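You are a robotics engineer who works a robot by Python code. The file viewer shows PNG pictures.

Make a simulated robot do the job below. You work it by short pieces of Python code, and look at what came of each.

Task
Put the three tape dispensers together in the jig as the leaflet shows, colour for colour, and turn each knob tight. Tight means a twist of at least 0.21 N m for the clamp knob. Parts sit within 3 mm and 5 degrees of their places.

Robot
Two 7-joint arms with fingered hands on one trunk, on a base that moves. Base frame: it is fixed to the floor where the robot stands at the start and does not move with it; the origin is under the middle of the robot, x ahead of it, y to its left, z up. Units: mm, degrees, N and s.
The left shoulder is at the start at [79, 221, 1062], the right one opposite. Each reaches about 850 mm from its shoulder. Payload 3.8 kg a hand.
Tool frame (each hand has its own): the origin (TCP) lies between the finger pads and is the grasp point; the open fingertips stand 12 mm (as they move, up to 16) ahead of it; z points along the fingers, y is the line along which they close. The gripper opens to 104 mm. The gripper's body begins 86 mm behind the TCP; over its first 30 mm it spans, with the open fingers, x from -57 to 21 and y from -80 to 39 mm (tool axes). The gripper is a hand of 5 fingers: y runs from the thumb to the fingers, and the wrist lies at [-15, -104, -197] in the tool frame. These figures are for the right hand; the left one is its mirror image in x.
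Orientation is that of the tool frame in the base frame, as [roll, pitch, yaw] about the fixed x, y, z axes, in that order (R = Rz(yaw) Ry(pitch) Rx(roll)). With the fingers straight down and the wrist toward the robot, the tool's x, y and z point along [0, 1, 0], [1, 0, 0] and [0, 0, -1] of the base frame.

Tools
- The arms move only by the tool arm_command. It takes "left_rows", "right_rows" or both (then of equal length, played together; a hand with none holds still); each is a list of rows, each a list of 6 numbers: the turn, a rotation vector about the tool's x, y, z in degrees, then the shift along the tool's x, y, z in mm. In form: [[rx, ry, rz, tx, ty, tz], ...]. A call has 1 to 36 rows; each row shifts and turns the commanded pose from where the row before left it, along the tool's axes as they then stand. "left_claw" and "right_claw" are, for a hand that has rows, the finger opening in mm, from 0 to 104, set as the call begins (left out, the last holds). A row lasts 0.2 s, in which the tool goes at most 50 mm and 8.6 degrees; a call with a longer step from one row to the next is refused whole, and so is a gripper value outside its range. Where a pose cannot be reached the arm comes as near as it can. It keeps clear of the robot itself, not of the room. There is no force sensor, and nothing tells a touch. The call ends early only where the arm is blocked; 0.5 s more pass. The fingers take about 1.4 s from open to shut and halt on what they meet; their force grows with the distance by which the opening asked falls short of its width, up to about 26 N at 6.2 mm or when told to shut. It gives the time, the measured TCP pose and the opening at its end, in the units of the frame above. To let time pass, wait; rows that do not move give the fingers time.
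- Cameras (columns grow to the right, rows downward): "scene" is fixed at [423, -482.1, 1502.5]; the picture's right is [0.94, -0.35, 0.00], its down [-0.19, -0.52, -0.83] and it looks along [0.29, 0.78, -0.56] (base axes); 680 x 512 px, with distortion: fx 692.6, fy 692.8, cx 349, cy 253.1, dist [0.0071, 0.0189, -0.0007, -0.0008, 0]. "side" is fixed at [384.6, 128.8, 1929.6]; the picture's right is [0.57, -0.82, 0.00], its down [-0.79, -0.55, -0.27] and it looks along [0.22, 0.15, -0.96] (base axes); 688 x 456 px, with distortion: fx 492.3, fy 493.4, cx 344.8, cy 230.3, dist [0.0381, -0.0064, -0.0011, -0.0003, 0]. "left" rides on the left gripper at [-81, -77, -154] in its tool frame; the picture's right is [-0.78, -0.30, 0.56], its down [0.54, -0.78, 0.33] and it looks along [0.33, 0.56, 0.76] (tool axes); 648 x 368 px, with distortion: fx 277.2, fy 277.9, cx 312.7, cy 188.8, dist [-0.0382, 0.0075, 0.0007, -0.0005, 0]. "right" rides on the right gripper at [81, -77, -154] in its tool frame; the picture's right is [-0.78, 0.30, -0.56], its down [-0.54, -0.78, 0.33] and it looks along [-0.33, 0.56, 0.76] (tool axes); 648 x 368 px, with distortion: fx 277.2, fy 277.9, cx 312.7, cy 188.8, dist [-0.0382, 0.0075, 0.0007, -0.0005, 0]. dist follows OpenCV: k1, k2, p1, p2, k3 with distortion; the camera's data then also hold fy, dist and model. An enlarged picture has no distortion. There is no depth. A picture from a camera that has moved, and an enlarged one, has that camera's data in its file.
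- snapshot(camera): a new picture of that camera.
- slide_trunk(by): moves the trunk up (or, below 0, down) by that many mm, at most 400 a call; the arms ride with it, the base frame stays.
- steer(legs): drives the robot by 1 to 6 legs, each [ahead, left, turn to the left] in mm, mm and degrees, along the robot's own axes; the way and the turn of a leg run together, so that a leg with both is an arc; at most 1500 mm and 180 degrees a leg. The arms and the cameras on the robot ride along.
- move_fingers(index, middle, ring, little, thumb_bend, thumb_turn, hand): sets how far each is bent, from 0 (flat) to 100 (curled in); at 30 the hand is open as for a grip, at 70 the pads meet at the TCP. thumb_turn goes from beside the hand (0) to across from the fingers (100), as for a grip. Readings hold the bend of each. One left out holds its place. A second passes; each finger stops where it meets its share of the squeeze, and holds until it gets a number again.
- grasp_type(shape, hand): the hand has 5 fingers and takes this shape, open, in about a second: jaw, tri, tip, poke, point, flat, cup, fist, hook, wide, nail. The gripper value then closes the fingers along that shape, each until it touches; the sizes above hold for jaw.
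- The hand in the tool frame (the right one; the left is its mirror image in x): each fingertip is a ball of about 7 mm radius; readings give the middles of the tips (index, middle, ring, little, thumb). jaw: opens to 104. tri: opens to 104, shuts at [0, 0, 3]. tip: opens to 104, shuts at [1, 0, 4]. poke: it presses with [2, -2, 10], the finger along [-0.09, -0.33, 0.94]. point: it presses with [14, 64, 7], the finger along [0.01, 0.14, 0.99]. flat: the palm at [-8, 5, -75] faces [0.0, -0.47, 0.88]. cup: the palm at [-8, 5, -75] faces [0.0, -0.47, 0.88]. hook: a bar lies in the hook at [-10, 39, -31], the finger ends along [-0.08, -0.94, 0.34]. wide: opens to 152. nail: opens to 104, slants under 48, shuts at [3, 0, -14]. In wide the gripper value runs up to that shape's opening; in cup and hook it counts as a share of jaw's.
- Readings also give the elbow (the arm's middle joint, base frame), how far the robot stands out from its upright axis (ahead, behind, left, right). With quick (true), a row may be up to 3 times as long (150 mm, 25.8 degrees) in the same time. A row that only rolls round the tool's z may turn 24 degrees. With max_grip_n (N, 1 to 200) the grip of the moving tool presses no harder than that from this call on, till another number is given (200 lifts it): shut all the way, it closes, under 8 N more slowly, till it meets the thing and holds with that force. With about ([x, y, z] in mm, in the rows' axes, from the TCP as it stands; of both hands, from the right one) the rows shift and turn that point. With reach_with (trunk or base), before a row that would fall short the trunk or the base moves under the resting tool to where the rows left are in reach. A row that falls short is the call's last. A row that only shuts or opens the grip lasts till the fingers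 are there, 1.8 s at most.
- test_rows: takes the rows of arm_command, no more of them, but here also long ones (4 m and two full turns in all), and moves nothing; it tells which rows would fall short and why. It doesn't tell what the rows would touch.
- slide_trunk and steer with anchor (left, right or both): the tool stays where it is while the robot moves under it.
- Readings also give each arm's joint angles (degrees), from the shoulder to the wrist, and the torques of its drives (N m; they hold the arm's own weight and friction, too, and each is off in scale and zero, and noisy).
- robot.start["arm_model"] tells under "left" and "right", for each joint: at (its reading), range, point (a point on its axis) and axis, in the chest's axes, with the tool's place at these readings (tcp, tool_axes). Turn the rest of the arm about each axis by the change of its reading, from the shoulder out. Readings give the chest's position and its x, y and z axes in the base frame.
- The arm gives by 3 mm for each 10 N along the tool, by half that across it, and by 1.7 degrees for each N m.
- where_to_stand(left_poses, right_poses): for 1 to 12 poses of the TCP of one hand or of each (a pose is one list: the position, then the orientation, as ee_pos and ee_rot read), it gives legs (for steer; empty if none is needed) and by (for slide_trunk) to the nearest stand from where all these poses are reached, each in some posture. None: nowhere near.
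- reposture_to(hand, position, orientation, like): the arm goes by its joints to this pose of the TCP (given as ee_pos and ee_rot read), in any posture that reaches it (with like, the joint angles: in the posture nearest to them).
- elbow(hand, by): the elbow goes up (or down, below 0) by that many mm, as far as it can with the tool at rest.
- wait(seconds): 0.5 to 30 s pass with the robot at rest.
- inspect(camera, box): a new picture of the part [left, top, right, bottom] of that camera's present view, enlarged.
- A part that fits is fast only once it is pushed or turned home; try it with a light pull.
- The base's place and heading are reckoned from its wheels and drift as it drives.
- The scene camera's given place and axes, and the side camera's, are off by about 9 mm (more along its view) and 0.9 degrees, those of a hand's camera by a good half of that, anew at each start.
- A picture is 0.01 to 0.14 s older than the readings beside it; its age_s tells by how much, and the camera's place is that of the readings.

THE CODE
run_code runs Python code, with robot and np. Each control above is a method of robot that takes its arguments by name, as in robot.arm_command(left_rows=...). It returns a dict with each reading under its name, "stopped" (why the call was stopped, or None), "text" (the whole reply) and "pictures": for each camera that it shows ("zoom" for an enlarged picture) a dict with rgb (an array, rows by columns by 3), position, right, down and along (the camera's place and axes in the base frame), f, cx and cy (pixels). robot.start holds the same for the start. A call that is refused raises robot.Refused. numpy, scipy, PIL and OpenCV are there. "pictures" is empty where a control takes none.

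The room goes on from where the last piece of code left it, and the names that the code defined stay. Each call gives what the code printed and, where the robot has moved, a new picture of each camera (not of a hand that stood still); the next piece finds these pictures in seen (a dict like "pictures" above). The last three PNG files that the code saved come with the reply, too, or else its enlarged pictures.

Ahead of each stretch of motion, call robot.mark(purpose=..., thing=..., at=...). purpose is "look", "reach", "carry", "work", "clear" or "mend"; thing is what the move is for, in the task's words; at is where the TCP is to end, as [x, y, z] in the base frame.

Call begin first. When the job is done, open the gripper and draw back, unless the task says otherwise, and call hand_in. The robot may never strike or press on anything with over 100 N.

Request:
begin()

```text
The code runs in /workdir/runs/start0.
time_s: 0.0
left_ee_pos: [314.8, 402.6, 1146.0]
left_ee_rot: [-180.0, 0.1, 90.0]
left_finger_gap: 103.9
left_shape: jaw
left_bend: [30.0, 30.0, 30.0, 30.0, 30.0, 97.0]
left_fingertips: [[-6.0, 58.8, 2.6], [10.6, 59.1, 4.5], [27.3, 60.2, 0.4], [42.8, 56.0, -18.9], [0.7, -58.6, 1.9]]
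left_joint angles: [-15.8, 83.6, 94.4, 118.8, 101.7, -115.2, 24.8]
left_joint torques: [2.87, 9.93, 4.29, -1.78, -0.36, 0.63, 0.05]
left_elbow: [76.4, 513.6, 1058.9]
right_ee_pos: [426.4, 60.6, 1125.2]
right_ee_rot: [180.0, 0.0, 90.0]
right_finger_gap: 103.5
right_shape: jaw
right_bend: [30.0, 30.0, 30.0, 30.0, 30.0, 97.0]
right_fingertips: [[6.6, 57.8, 3.2], [-11.2, 59.2, 4.2], [-27.8, 59.1, -0.2], [-43.4, 56.3, -19.3], [-0.5, -59.1, 2.1]]
right_joint angles: [126.3, 11.3, -65.3, 99.9, -101.5, 113.3, -96.9]
right_joint torques: [12.9, 1.03, 6.74, -1.85, -0.46, -0.14, 0.06]
right_elbow: [345.8, -255.4, 1183.7]
trunk travel left (down, up): [-150.0, 307.0]
robot x, y, heading: [1.8, 1.6, 0.1]
stands out: [502.0, 326.0, 577.0, 315.0]
chest position: [39.5, -0.4, 1071.1]
chest axes: [[0.97, 0.0, -0.2433], [0.0, 1.0, -0.0001], [0.2433, 0.0001, 0.97]]
at 0 s; pictures: scene, right, left, side
```

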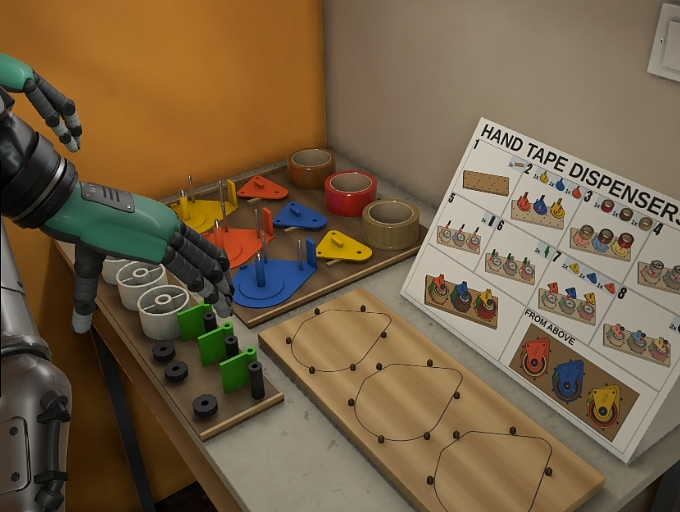

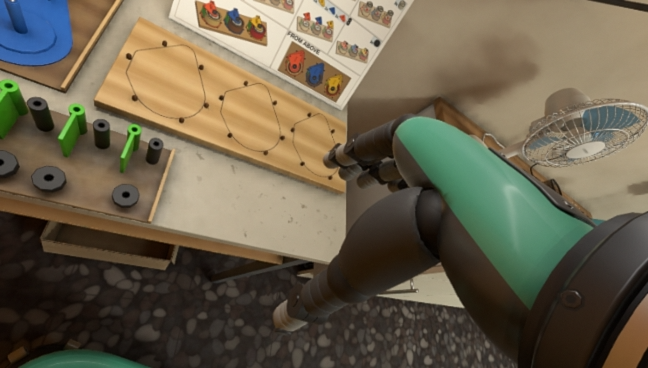

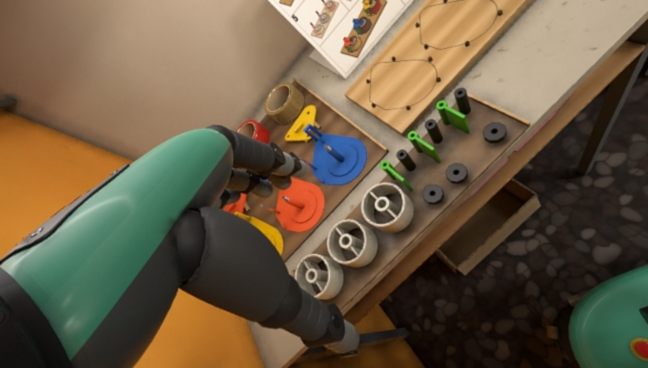

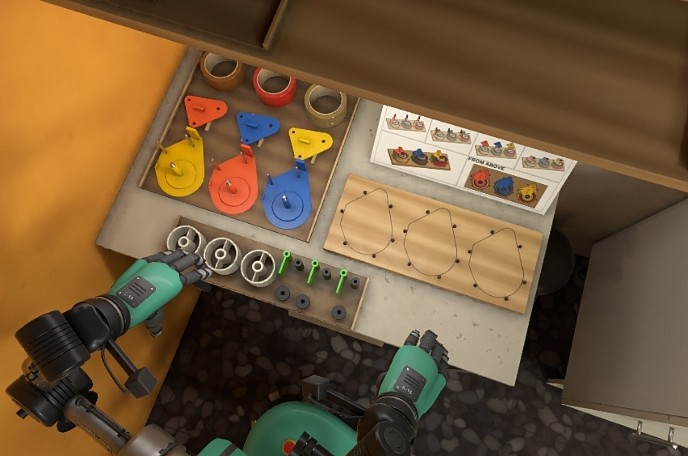

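```python
from PIL import Image
import cv2, json
def save(p,name):
    Image.fromarray(np.asarray(p['rgb']).astype(np.uint8)).save(name)
print(robot.start.keys())
for k,v in robot.start['pictures'].items():
    print(k,{a:(b if a!='rgb' else b.shape) for a,b in v.items()})
r=robot.inspect(camera='scene',box=[400,110,680,470])
p=r['pictures']['zoom']; print({a:(b if a!='rgb' else b.shape) for a,b in p.items()})
print(r['text'])
print(robot.start['arm_model'])
```

```text
dict_keys(['stopped', 'text', 'time_s', 'left_ee_pos', 'left_ee_rot', 'left_finger_gap', 'left_shape', 'left_bend', 'left_fingertips', 'left_joint angles', 'left_joint torques', 'left_elbow', 'right_ee_pos', 'right_ee_rot', 'right_finger_gap', 'right_shape', 'right_bend', 'right_fingertips', 'right_joint angles', 'right_joint torques', 'right_elbow', 'trunk travel left (down, up)', 'robot x, y, heading', 'stands out', 'chest position', 'chest axes', 'pictures', 'arm_model'])
scene {'position': array([ 423. , -482.1, 1502.5]), 'right': array([ 0.9384, -0.3455,  0.    ]), 'down': array([-0.1929, -0.5241, -0.8295]), 'along': array([ 0.2866,  0.7784, -0.5585]), 'f': 692.6, 'cx': 349.0, 'cy': 253.1, 'fy': 692.8, 'dist': array([ 0.0071,  0.0189, -0.0007, -0.0008,  0.    ]), 'model': 'radial', 'age_s': 0.046, 'rgb': (512, 680, 3)}
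right {'position': array([ 351.8,  142. , 1279.7]), 'right': array([ 0.2969, -0.7757,  0.5569]), 'down': array([-0.7766, -0.5355, -0.3319]), 'along': array([ 0.5558, -0.3339, -0.7614]), 'f': 277.2, 'cx': 312.7, 'cy': 188.8, 'fy': 277.9, 'dist': array([-0.0382,  0.0075,  0.0007, -0.0005,  0.    ]), 'model': 'radial', 'age_s': 0.039, 'rgb': (368, 648, 3)}
left {'position': array([ 238.9,  320.7, 1300.7]), 'right': array([-0.2954, -0.7761, -0.5571]), 'down': array([-0.7766,  0.5348, -0.333 ]), 'along': array([ 0.5564,  0.3343, -0.7607]), 'f': 277.2, 'cx': 312.7, 'cy': 188.8, 'fy': 277.9, 'dist': array([-0.0382,  0.0075,  0.0007, -0.0005,  0.    ]), 'model': 'radial', 'age_s': 0.015, 'rgb': (368, 648, 3)}
side {'position': array([ 384.6,  128.8, 1929.6]), 'right': array([ 0.571 , -0.8209,  0.    ]), 'down': array([-0.7912, -0.5504, -0.2665]), 'along': array([ 0.2188,  0.1522, -0.9638]), 'f': 492.3, 'cx': 344.8, 'cy': 230.3, 'fy': 493.4, 'dist': array([ 0.0381, -0.0064, -0.0011, -0.0003,  0.    ]), 'model': 'radial', 'age_s': 0.031, 'rgb': (456, 688, 3)}
{'position': array([ 423. , -482.1, 1502.5]), 'right': array([ 0.9384, -0.3455,  0.    ]), 'down': array([-0.1929, -0.5241, -0.8295]), 'along': array([ 0.2866,  0.7784, -0.5585]), 'f': 988.1, 'cx': 184.3, 'cy': 203.8, 'age_s': 0.046, 'rgb': (513, 680, 3)}
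1.43 times; it has an f, cx and cy of its own
{'left': {'at': [-15.75, 83.56, 94.44, 118.78, 101.7, -115.17, 24.84], 'range': [[-66.0, 170.0], [-23.0, 147.0], [-147.0, 147.0], [2.0, 144.0], [-164.0, 164.0], [-115.0, 115.0], [-172.0, 172.0]], 'point': [[39.7, 151.9, 0.2], [39.7, 221.0, 0.2], [37.0, 308.0, -9.2], [36.5, 514.4, -2.4], [57.9, 501.9, 103.7], [99.2, 417.0, 305.8], [141.9, 417.0, 271.3]], 'axis': [[0.0, -1.0, -0.0001], [0.9625, 0.0001, -0.2713], [0.0305, -0.9937, 0.1079], [0.9805, 0.0087, -0.1964], [-0.1849, 0.3805, -0.9061], [-0.2643, -0.9073, -0.3271], [-0.7781, 0.0002, 0.6282]], 'slides': [False, False, False, False, False, False, False], 'tcp': [248.4, 402.0, 139.9], 'tool_axes': [[0.0004, 1.0, 0.0003], [0.9699, -0.0005, 0.2433], [0.2433, 0.0002, -0.9699]]}, 'right': {'at': [126.3, 11.3, -65.31, 99.95, -101.54, 113.34, -96.92], 'range': [[-66.0, 170.0], [-23.0, 147.0], [-147.0, 147.0], [2.0, 144.0], [-164.0, 164.0], [-115.0, 115.0], [-172.0, 172.0]], 'point': [[39.7, -152.2, 0.2], [39.7, -221.2, 0.2], [108.9, -238.4, 51.1], [267.4, -252.1, 182.8], [264.8, -157.6, 237.2], [211.5, 45.6, 311.9], [254.2, 45.7, 277.4]], 'axis': [[0.0, -1.0, -0.0001], [0.5922, 0.0001, -0.8058], [0.7902, -0.196, 0.5807], [-0.604, -0.4098, 0.6836], [-0.239, 0.9114, 0.3352], [-0.624, 0.1203, -0.7721], [0.7778, 0.0003, -0.6286]], 'slides': [False, False, False, False, False, False, False], 'tcp': [360.7, 60.7, 146.0], 'tool_axes': [[-0.0004, 1.0, 0.0], [0.9701, 0.0004, 0.2429], [0.2429, 0.0001, -0.9701]]}}
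at 0 s; pictures: 002_zoom.png
```

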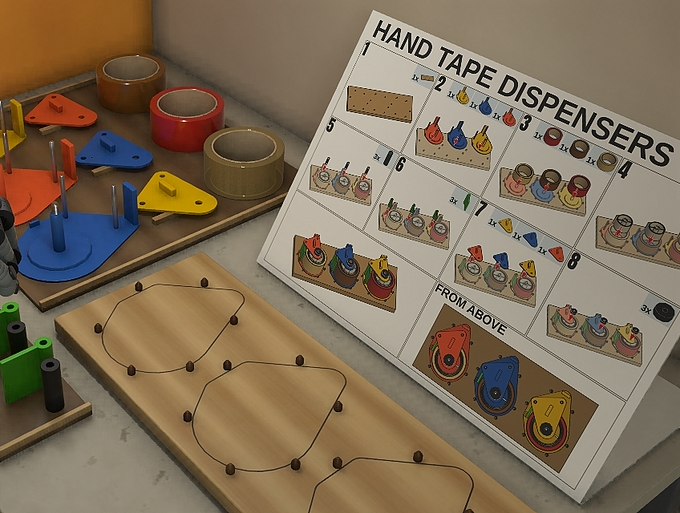

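```python
def zoom(cam,box,name=None):
    r=robot.inspect(camera=cam,box=box)
    p=r['pictures']['zoom']
    if name: save(p,name)
    return p
z1=zoom('scene',[455,135,570,225],'a.png')
z2=zoom('scene',[555,170,680,270],'b.png')
z3=zoom('scene',[600,220,680,305],'c.png')
```

```text
at 0 s; pictures: a.png, b.png, c.png
```

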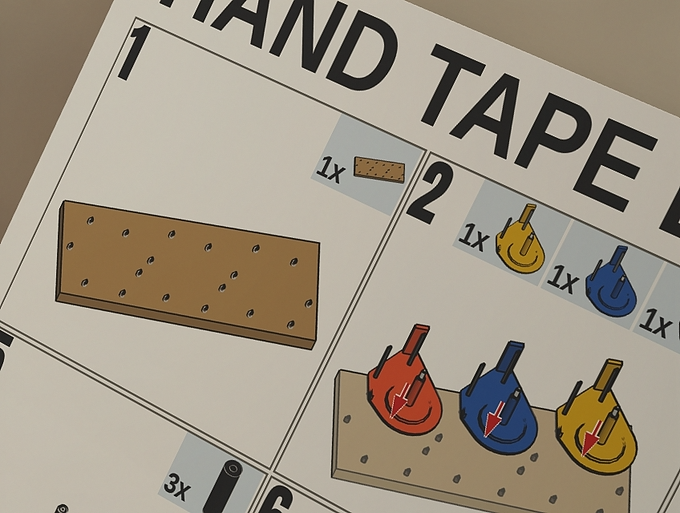

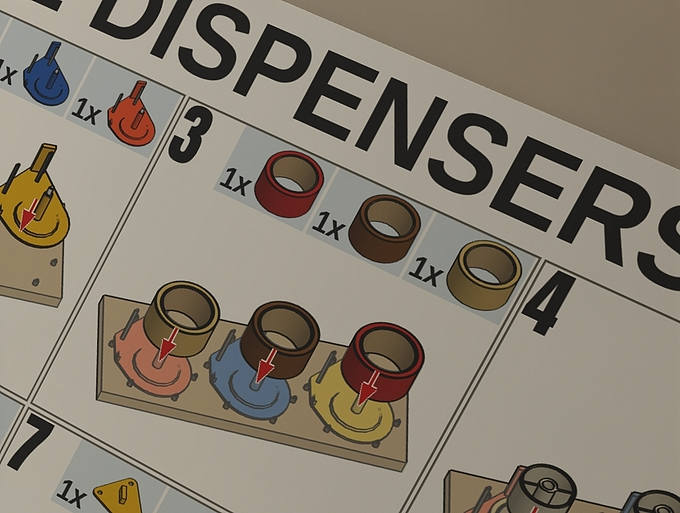

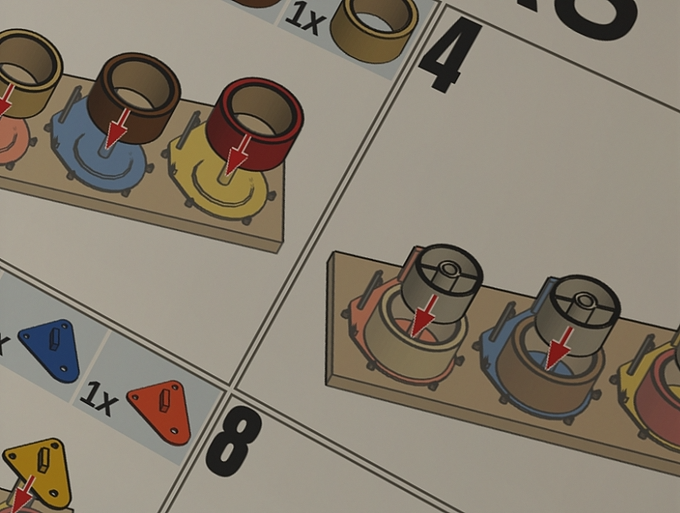

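```python
z1=zoom('scene',[425,195,555,295],'a.png')
z2=zoom('scene',[530,245,645,335],'b.png')
z3=zoom('scene',[580,280,680,385],'c.png')
```

```text
at 0 s; pictures: a.png, b.png, c.png
```

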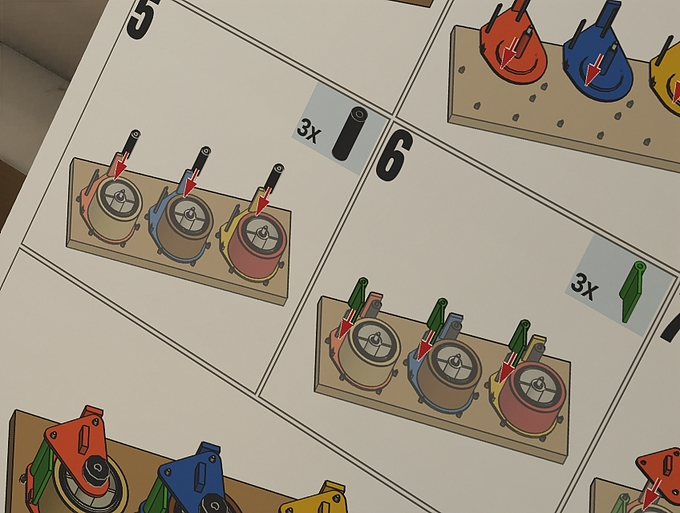

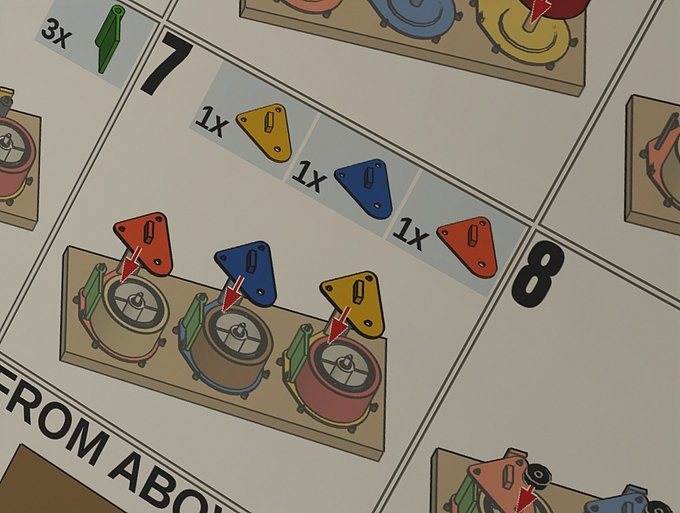

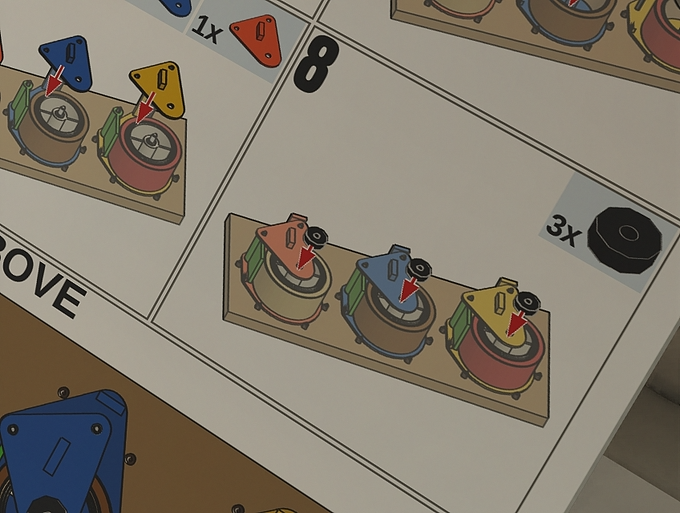

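```python
z1=zoom('scene',[410,255,520,340],'a.png')
z2=zoom('scene',[500,315,645,445],'b.png')
z3=zoom('side',[450,150,565,220],'c.png')
```

```text
at 0 s; pictures: a.png, b.png, c.png
```

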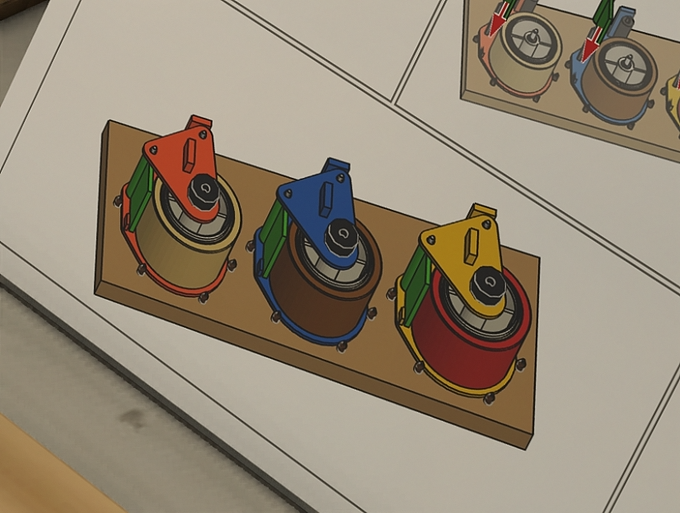

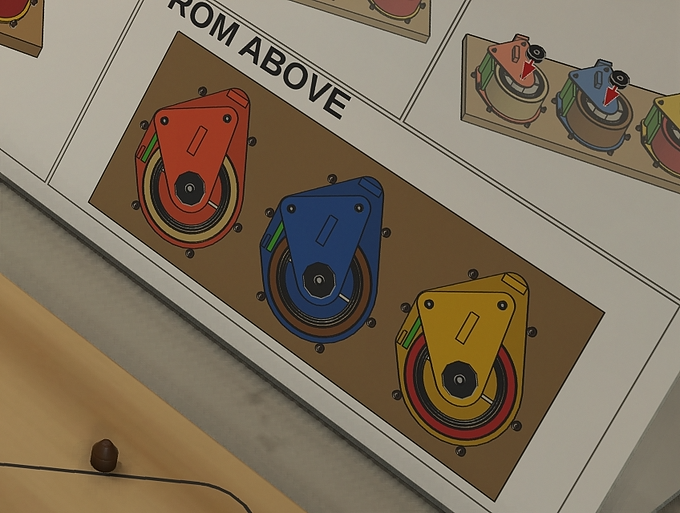

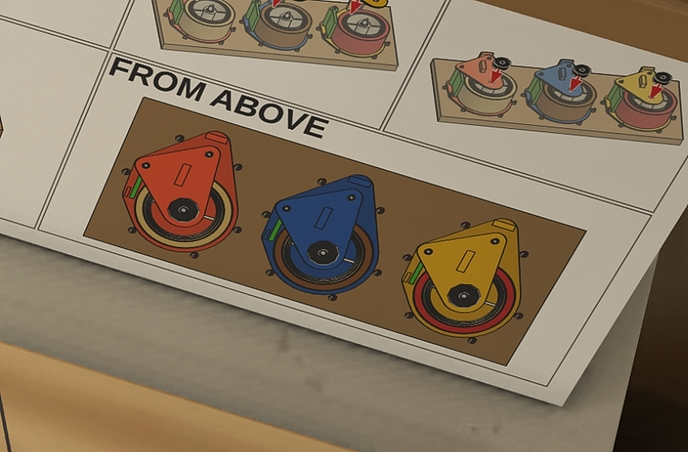

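```python
z1=zoom('side',[135,45,355,245],'a.png')
z2=zoom('side',[160,215,375,340],'b.png')
z3=zoom('side',[320,170,550,320],'c.png')
```

```text
at 0 s; pictures: a.png, b.png, c.png
```

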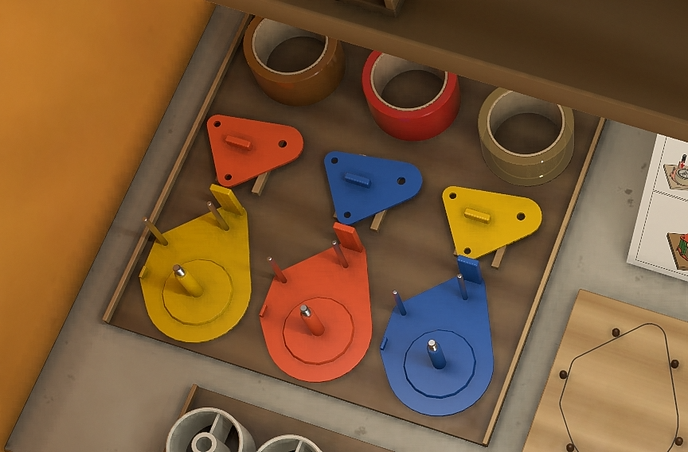

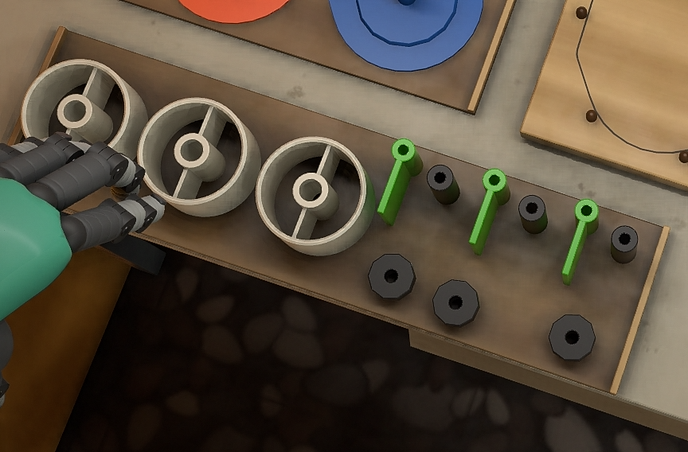

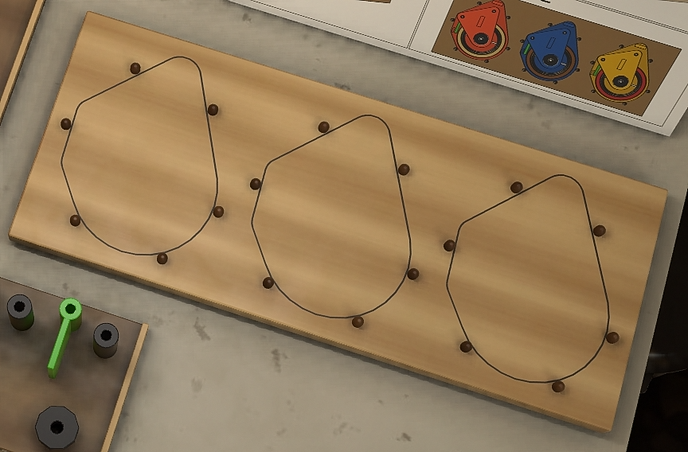

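```python
z1=zoom('scene',[165,165,345,315],'a.png')
z2=zoom('scene',[130,280,290,440],'b.png')
z3=zoom('scene',[270,135,430,275],'c.png')
```

```text
at 0 s; pictures: a.png, b.png, c.png
```

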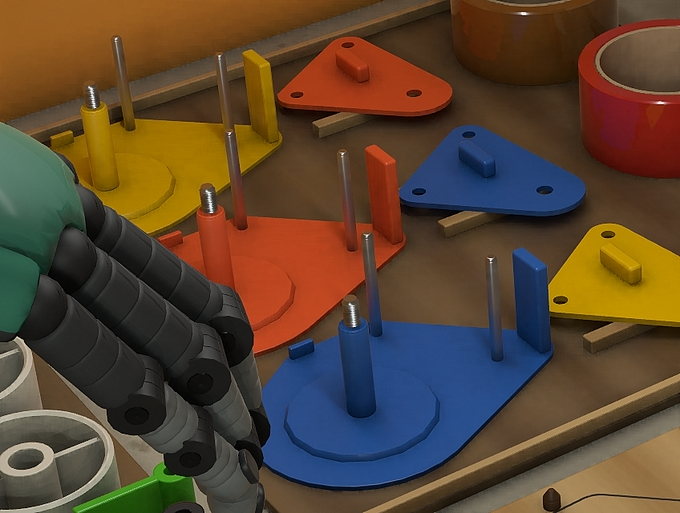

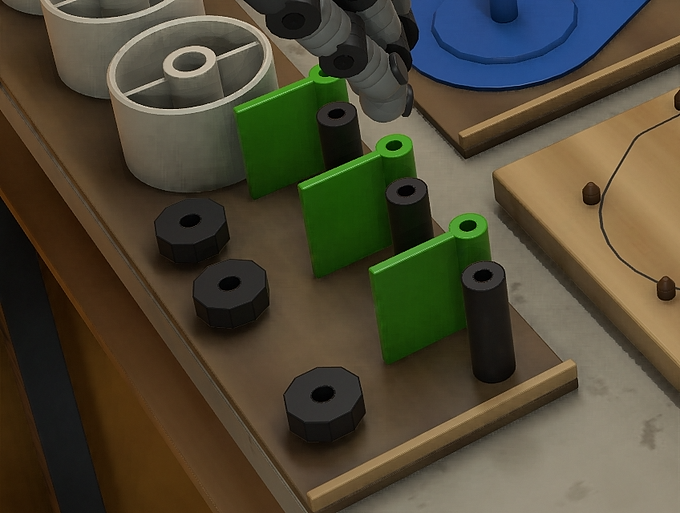

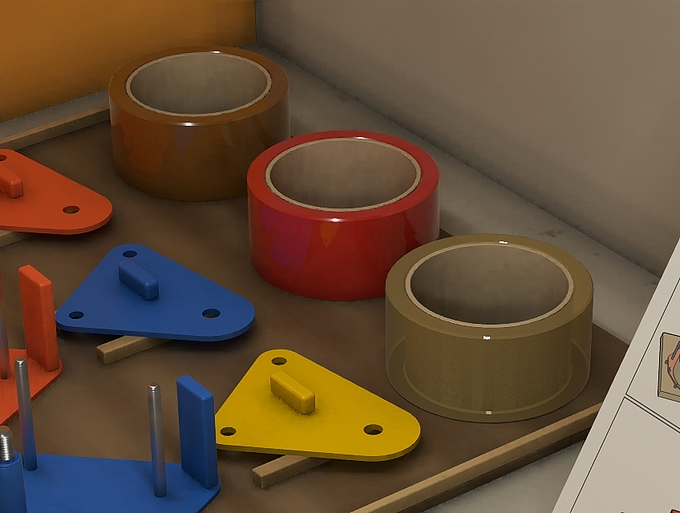

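```python
import time, os, pickle
print(os.getcwd())
from scipy.spatial.transform import Rotation as Rot
from scipy.optimize import least_squares
np.set_printoptions(precision=2,suppress=True,linewidth=160)
CAM0={k:{a:b for a,b in v.items() if a!='rgb'} for k,v in robot.start['pictures'].items()}
SIZE={'scene':(680,512),'side':(688,456),'left':(648,368),'right':(648,368)}
def mosaic(cam,box,S=6.0,F=None):
    W,H=SIZE[cam]; c=CAM0[cam]
    tw,th=W/S,H/S
    x0,y0,x1,y1=box
    F=c['f']*S
    CX=(c['cx']-x0)*S; CY=(c['cy']-y0)*S
    OW,OH=int((x1-x0)*S),int((y1-y0)*S)
    acc=np.zeros((OH,OW,3),np.float32); wt=np.zeros((OH,OW),np.float32)
    nx=max(1,int(np.ceil((x1-x0-tw)/(tw*0.92)))+1); ny=max(1,int(np.ceil((y1-y0-th)/(th*0.92)))+1)
    for ix in range(nx):
        for iy in range(ny):
            l=x0+(x1-x0-tw)*(ix/(nx-1) if nx>1 else 0.5); t=y0+(y1-y0-th)*(iy/(ny-1) if ny>1 else 0.5)
            l=min(max(l,0),W-tw); t=min(max(t,0),H-th)
            p=robot.inspect(camera=cam,box=[int(round(l)),int(round(t)),int(round(l+tw)),int(round(t+th))])['pictures']['zoom']
            s=F/p['f']
            M=np.array([[s,0,CX-s*p['cx']],[0,s,CY-s*p['cy']]])
            im=np.asarray(p['rgb']).astype(np.float32)
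            h,w=im.shape[:2]
            wx=np.minimum(np.arange(w)+1,w-np.arange(w)); wy=np.minimum(np.arange(h)+1,h-np.arange(h))
            ww=np.minimum(np.minimum.outer(wy,wx),20).astype(np.float32)
            wa=cv2.warpAffine(ww,M,(OW,OH),flags=cv2.INTER_LINEAR)
            acc+=cv2.warpAffine(im,M,(OW,OH),flags=cv2.INTER_LINEAR,borderMode=cv2.BORDER_REPLICATE)*wa[...,None]; wt+=wa
    out=(acc/np.maximum(wt,1e-6)[...,None]).clip(0,255).astype(np.uint8)
    return dict(rgb=out,f=F,cx=CX,cy=CY,position=np.array(p['position']),right=np.array(p['right']),down=np.array(p['down']),along=np.array(p['along']),cam=cam)
t=time.time()
MS0=mosaic('side',[90,40,580,390])
print(time.time()-t, MS0['rgb'].shape)
t=time.time()
MC0=mosaic('scene',[0,40,680,512])
print(time.time()-t, MC0['rgb'].shape)
Image.fromarray(MS0['rgb']).resize((1470,1050)).save('a.png')
Image.fromarray(MC0['rgb']).resize((1360,944)).save('b.png')
```

```text
/workdir/runs/start0
26.76647138595581 (2100, 2940, 3)
84.62020540237427 (2832, 4080, 3)
at 0 s; pictures: a.png, b.png
```

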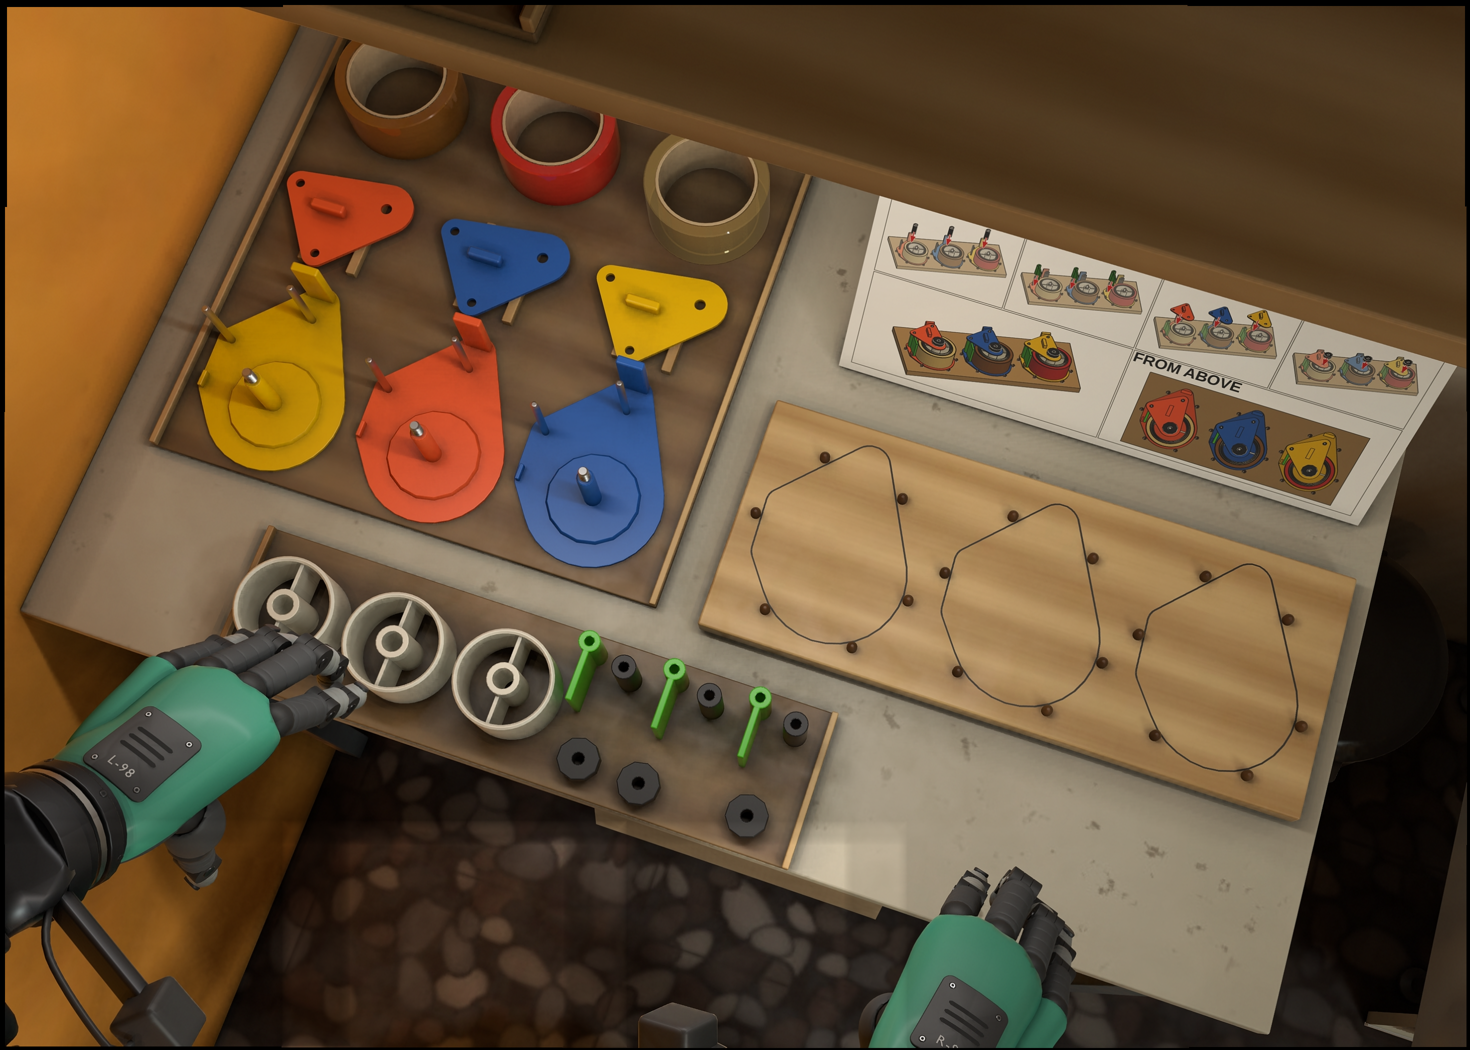

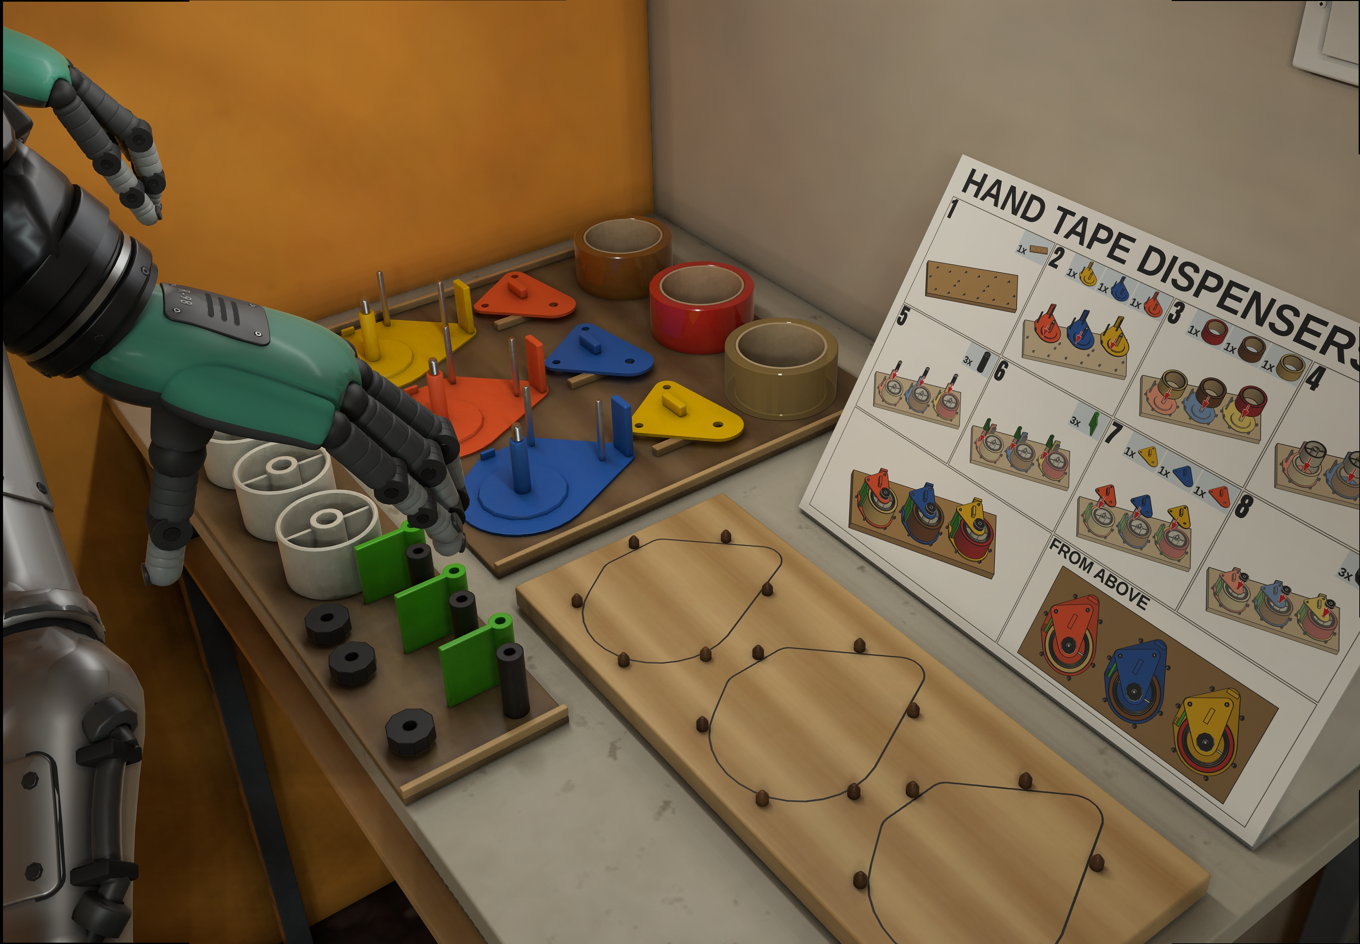

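```python
MR0=mosaic('right',[0,0,420,260],S=4.0)
ML0=mosaic('left',[210,0,560,330],S=4.0)
print(MR0['rgb'].shape,ML0['rgb'].shape)
save(MR0,'a.png'); save(ML0,'b.png')
pickle.dump(dict(MS0=MS0,MC0=MC0,MR0=MR0,ML0=ML0),open('mos0.pkl','wb'))
```

```text
(1040, 1680, 3) (1320, 1400, 3)
at 0 s; pictures: a.png, b.png
```

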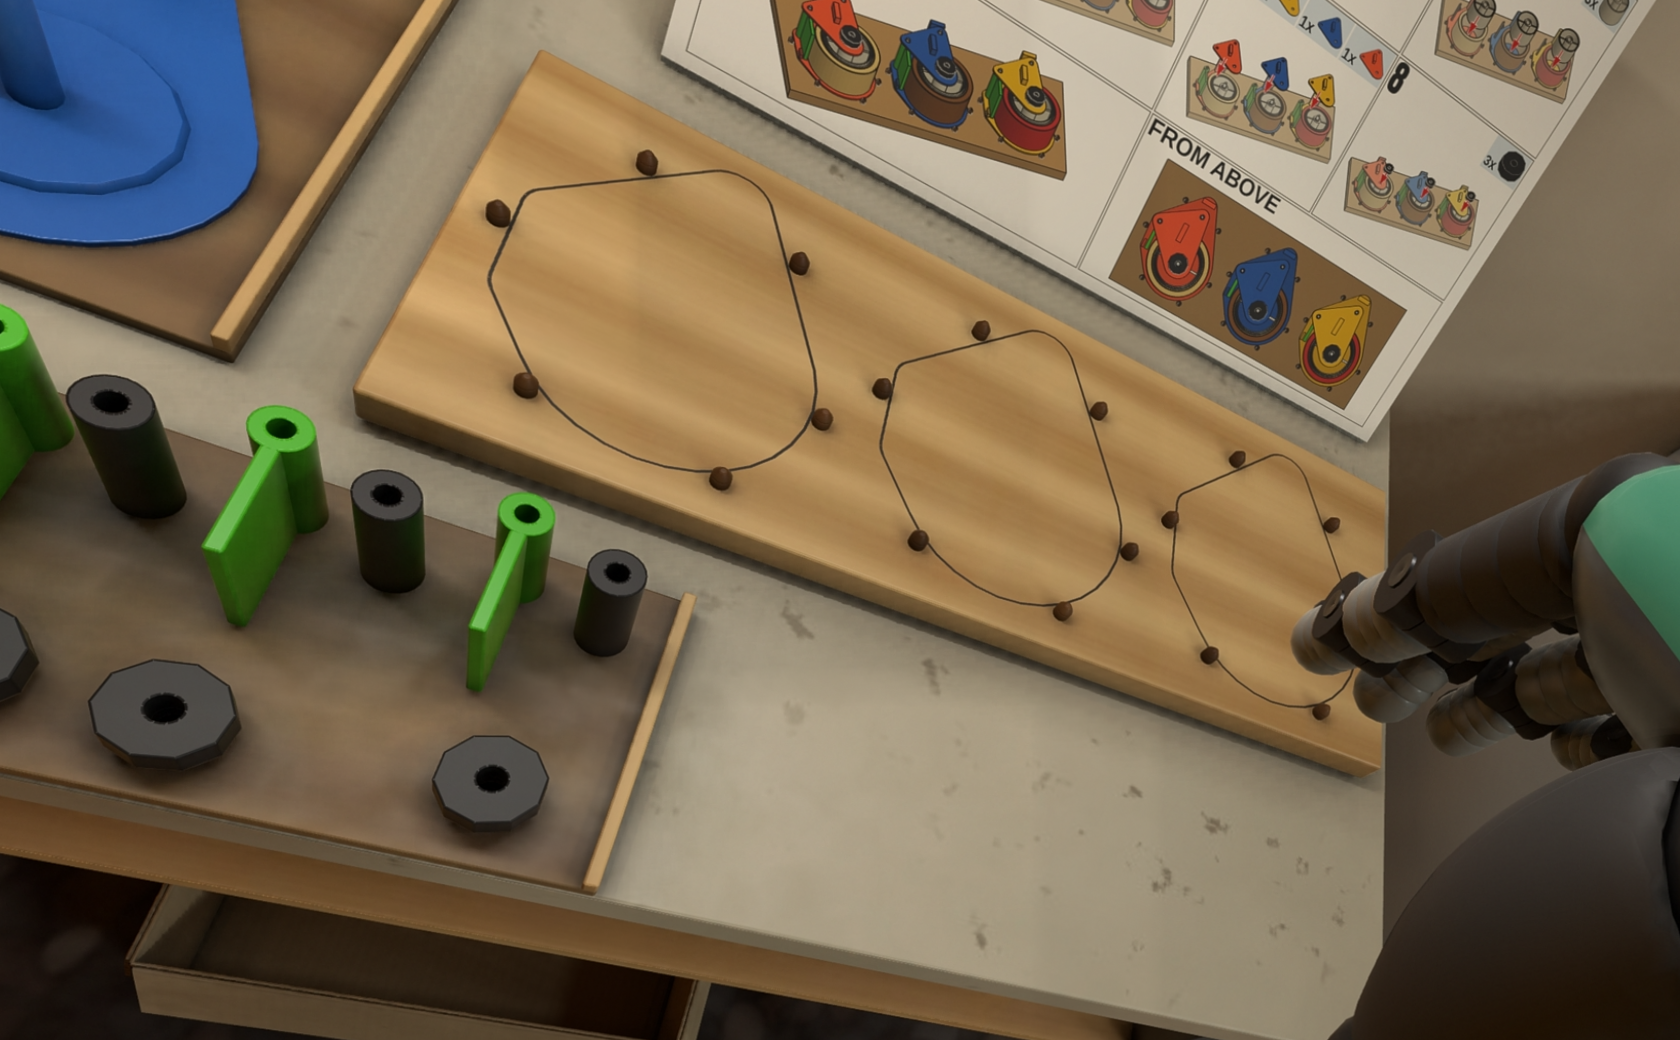

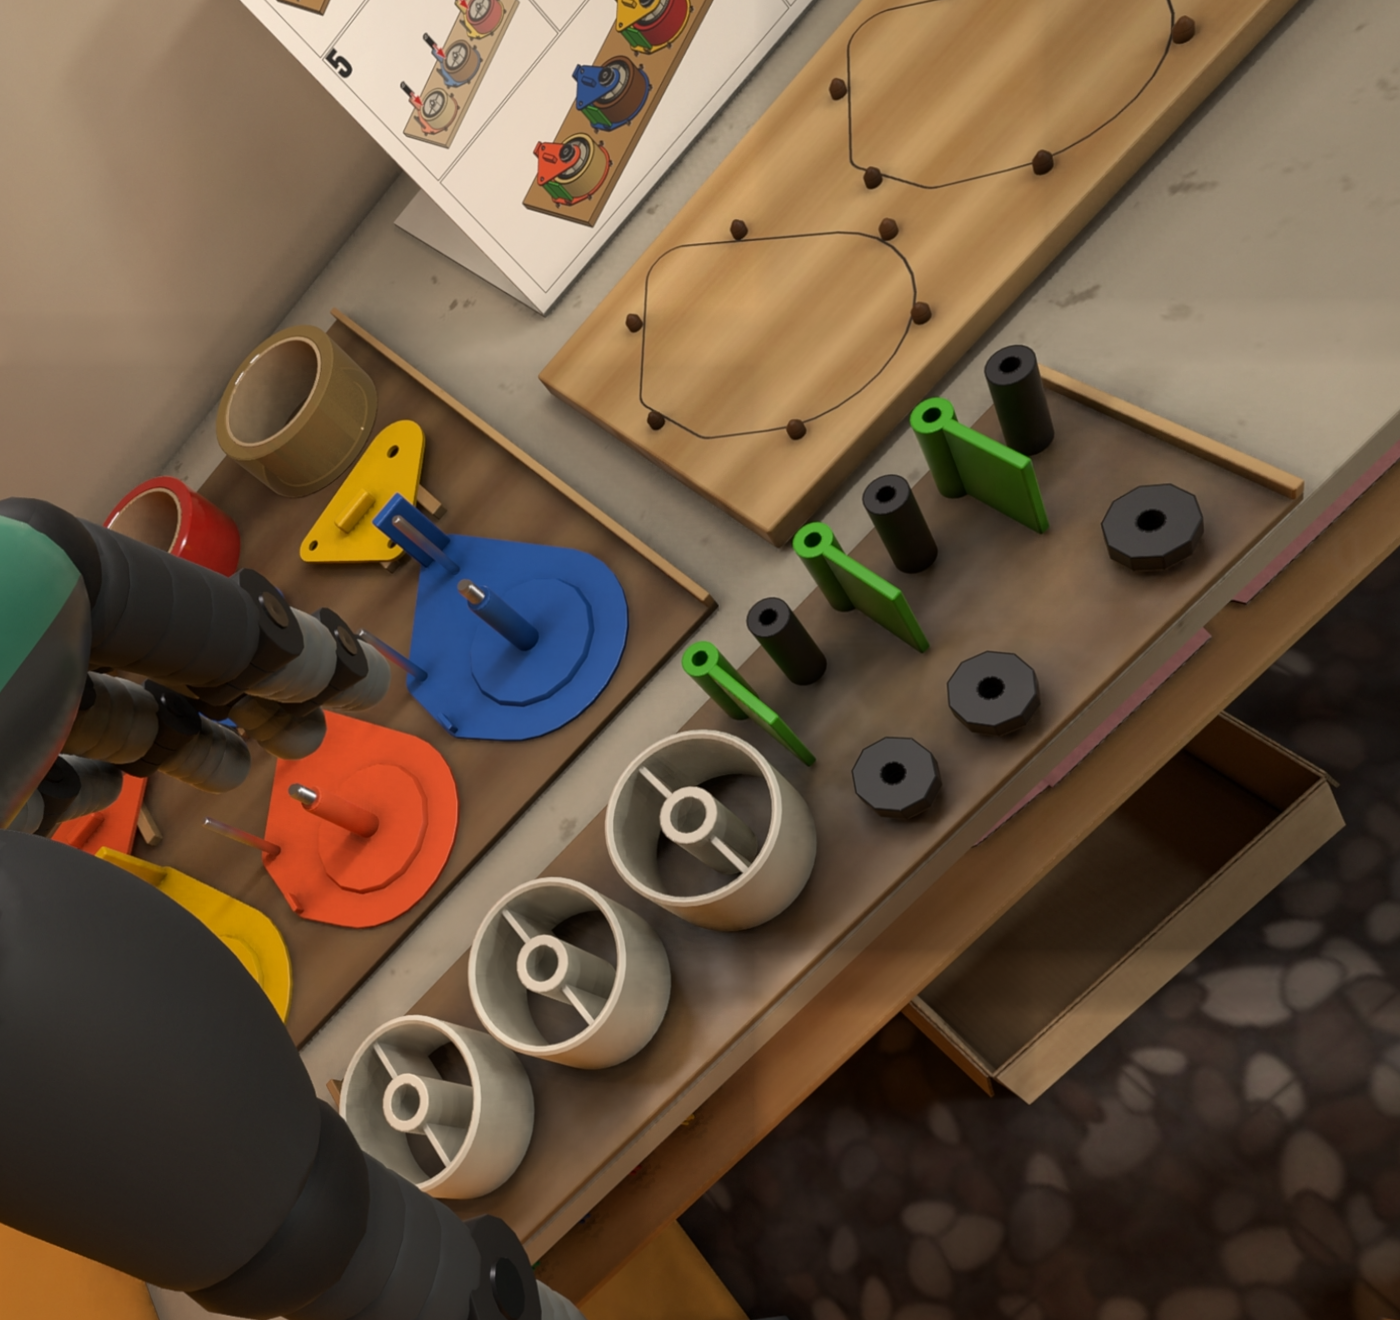

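```python
open('lib.py','w').write('''
import numpy as np, cv2
from PIL import Image
from scipy.spatial.transform import Rotation as Rot
from scipy.optimize import least_squares
CORR={k:np.zeros(6) for k in ['scene','side','left','right']}
def nomR(p):
    R=np.array([p['right'],p['down'],p['along']],float).T
    u,s,vt=np.linalg.svd(R); return u@vt
def campose(p,corr=None):
    d=(corr or CORR)[p['cam']]
    R=nomR(p); t=np.array(p['position'],float)
    R2=R@Rot.from_rotvec(np.radians(d[:3])).as_matrix(); t2=t+R@d[3:]
    if 'own' in p:
        e=p['own']; t2=t2+e[3:]; R2=Rot.from_rotvec(np.radians(e[:3])).as_matrix()@R2
    return R2,t2
def proj(p,X,corr=None):
    R,t=campose(p,corr); X=np.asarray(X,float); c=(X-t)@R
    x=c[...,0]/c[...,2]; y=c[...,1]/c[...,2]
    if 'dist' in p:
        k1,k2,p1,p2,k3=p['dist']; r2=x*x+y*y; g=1+k1*r2+k2*r2*r2+k3*r2**3
        x,y=x*g+2*p1*x*y+p2*(r2+2*x*x), y*g+p1*(r2+2*y*y)+2*p2*x*y
    return np.stack([p['f']*x+p['cx'],p.get('fy',p['f'])*y+p['cy']],-1)
def ray(p,uv,corr=None):
    R,t=campose(p,corr); uv=np.asarray(uv,float)
    if 'dist' in p:
        K=np.array([[p['f'],0,p['cx']],[0,p.get('fy',p['f']),p['cy']],[0,0,1.]])
        n=cv2.undistortPoints(uv.reshape(-1,1,2),K,np.array(p['dist'],float)).reshape(uv.shape)
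        x,y=n[...,0],n[...,1]
    else:
        x=(uv[...,0]-p['cx'])/p['f']; y=(uv[...,1]-p['cy'])/p['f']
    d=np.stack([x,y,np.ones_like(x)],-1)@R.T
    return t,d/np.linalg.norm(d,axis=-1,keepdims=True)
def onz(p,uv,z):
    t,d=ray(p,uv); s=(z-t[2])/d[...,2]; return t+d*s[...,None]
def tri(obs,corr=None):
    A=np.zeros((3,3)); b=np.zeros(3); L=[]
    for p,uv in obs:
        t,d=ray(p,uv,corr); M=np.eye(3)-np.outer(d,d); A+=M; b+=M@t; L.append((M,t))
    X=np.linalg.solve(A,b)
    return X,np.array([np.linalg.norm(M@(X-t)) for M,t in L])
def save(p,name):
    Image.fromarray(np.asarray(p['rgb'] if isinstance(p,dict) else p).astype(np.uint8)).save(name)
def crop(p,c,r,out=None):
    x0=int(round(c[0]-r)); y0=int(round(c[1]-r)); s=(out or 2*r)/(2*r)
    M=np.array([[s,0,-s*x0+(s-1)/2],[0,s,-s*y0+(s-1)/2]]); n=int(round(2*r*s))
    q={k:v for k,v in p.items() if k!='rgb'}
    q['rgb']=cv2.warpAffine(np.asarray(p['rgb']).astype(np.uint8),M,(n,n),flags=cv2.INTER_CUBIC)
    q['f']=p['f']*s; q['cx']=s*p['cx']+M[0,2]; q['cy']=s*p['cy']+M[1,2]
    if 'fy' in p: q['fy']=p['fy']*s
    return q
def blob(p,uv,r,frac=0.5):
    im=np.asarray(p['rgb']).astype(np.float32).max(2)
    x0,y0=int(round(uv[0]-r)),int(round(uv[1]-r))
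    w=cv2.GaussianBlur(im[max(y0,0):y0+2*r+1,max(x0,0):x0+2*r+1],(0,0),0.7); x0=max(x0,0); y0=max(y0,0)
    yy,xx=np.mgrid[:w.shape[0],:w.shape[1]]
    d=np.hypot(xx+x0-uv[0],yy+y0-uv[1])
    lo=np.percentile(w[d<r*0.45],20); hi=np.median(w[(d>r*0.75)&(d<r)])
    m=(w<lo+(hi-lo)*frac)&(d<r)
    n,lab=cv2.connectedComponents(m.astype(np.uint8))
    best=max(range(1,n),key=lambda k:((lab==k)&(d<r*0.5)).sum())
    cs,_=cv2.findContours((lab==best).astype(np.uint8),cv2.RETR_EXTERNAL,cv2.CHAIN_APPROX_NONE)
    h=cv2.convexHull(max(cs,key=len)); mm=np.zeros(m.shape,np.uint8); cv2.fillPoly(mm,[h],1); m=mm>0
    return np.array([xx[m].mean()+x0,yy[m].mean()+y0])
''')
exec(open('lib.py').read())
S=lambda x,y:(MS0,np.array([x*2+0.5,y*2+0.5])); C=lambda x,y:(MC0,np.array([x*3+1.,y*3+1.])); R_=lambda x,y:(MR0,np.array([x,y],float)); L_=lambda x,y:(ML0,np.array([x,y],float))
OBS={
'flap3':[S(760,697),C(500,621),R_(527,514),L_(931,414)],
'flap2':[S(674,669),C(454,570),R_(282,428),L_(813,540)],
'flap1':[S(589,641),L_(699,657)],
'rol3':[S(795,724),C(510,652),R_(617,572),L_(1010,364)],
'rol2':[S(708,695),C(462,600),R_(387,495),L_(886,494)],
'rol1':[S(623,667),C(418,551),R_(111,401),L_(768,617)],
'knob3':[S(746,815),C(410,726),R_(492,778),L_(1151,520)],
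'knob2':[S(638,783),C(351,657),R_(165,708),L_(990,688)],
'knob1':[S(577,758),C(327,617),L_(893,773)],
'hub3':[S(502,678),C(326,518),L_(688,815)],
'hub2':[S(391,642),C(282,465),L_(542,964)],
'hub1':[S(282,605),L_(406,1102)],
'cyA':[S(700,305),C(718,424),L_(393,451)],
'cyB':[S(610,277),C(671,388),L_(312,546)],
'cyC':[S(629,350),C(642,423)],
'cbA':[S(542,258),C(631,361)],'cbB':[S(454,231),C(585,328)],'cbC':[S(471,302),C(555,362)],
'crA':[S(386,209),C(552,303)],'crB':[S(299,183),C(514,274)],'crC':[S(314,253),C(484,304)],
}
tiles=[]
for k,o in OBS.items():
    for i,(p,uv) in enumerate(o):
        t,d=ray(p,uv); dist=(950-t[2])/d[2]
        rmm=(8.5 if k[:3]=='hub' else 7 if k[:3]=='kno' else 5.5)
        r=int(rmm*p['f']/dist/ (d@nomR(p)[:,2]))
        n=blob(p,uv,r); o[i]=(p,n)
        q=crop(p,n,int(r*1.6),120); im=q['rgb'].copy(); 
        c=(n-np.round(n-int(r*1.6))+0.5)*120/(2*int(r*1.6))-0.5
        cv2.drawMarker(im,(int(round(c[0])),int(round(c[1]))),(255,255,0),cv2.MARKER_CROSS,9,1); cv2.putText(im,k,(2,12),0,0.4,(255,255,255)); tiles.append(im)
def sheet(tiles,n=10):
    tiles=list(tiles)
    while len(tiles)%n: tiles.append(np.zeros_like(tiles[0]))
    return np.vstack([np.hstack(tiles[i:i+n]) for i in range(0,len(tiles),n)])
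save(sheet(tiles),'a.png')
for k,o in OBS.items(): print(k,*tri(o))
```

```text
flap3 [546.53 239.96 870.87] [ 4.45 11.75 16.41  9.95]
flap2 [528.09 304.94 869.82] [ 3.32 11.86 16.53  8.67]
flap1 [506.1  366.06 875.57] [4.06 4.06]
rol3 [545.15 207.14 871.2 ] [ 4.98 11.57 16.26 10.64]
rol2 [526.75 272.08 870.1 ] [ 3.78 11.61 16.42  9.44]
rol1 [508.27 337.27 868.87] [ 2.6  11.73 16.59  8.05]
knob3 [473.28 201.28 830.95] [ 4.85  9.96 15.84 11.95]
knob2 [446.82 283.32 828.82] [ 2.93  9.92 16.23 10.44]
knob1 [434.45 328.36 822.66] [6.83 3.61 5.25]
hub3 [450.02 405.84 853.6 ] [4.63 4.37 4.47]
hub2 [425.78 494.82 849.58] [2.12 4.07 3.75]
hub1 [400.66 578.93 858.69] [0.63 0.63]
cyA [792.5  468.96 823.18] [6.92 4.66 5.91]
cyB [771.65 545.54 821.26] [6.02 4.58 5.57]
cyC [729.9  504.23 808.94] [0.21 0.21]
cbA [756.08 613.44 808.55] [0.09 0.09]
cbB [733.91 689.28 807.82] [0.01 0.01]
cbC [689.84 637.42 807.85] [0.31 0.31]
crA [717.41 749.73 807.32] [0.05 0.05]
crB [695.23 825.99 806.27] [0.03 0.03]
crC [651.05 773.93 806.42] [0.3 0.3]
at 0 s; pictures: a.png
```

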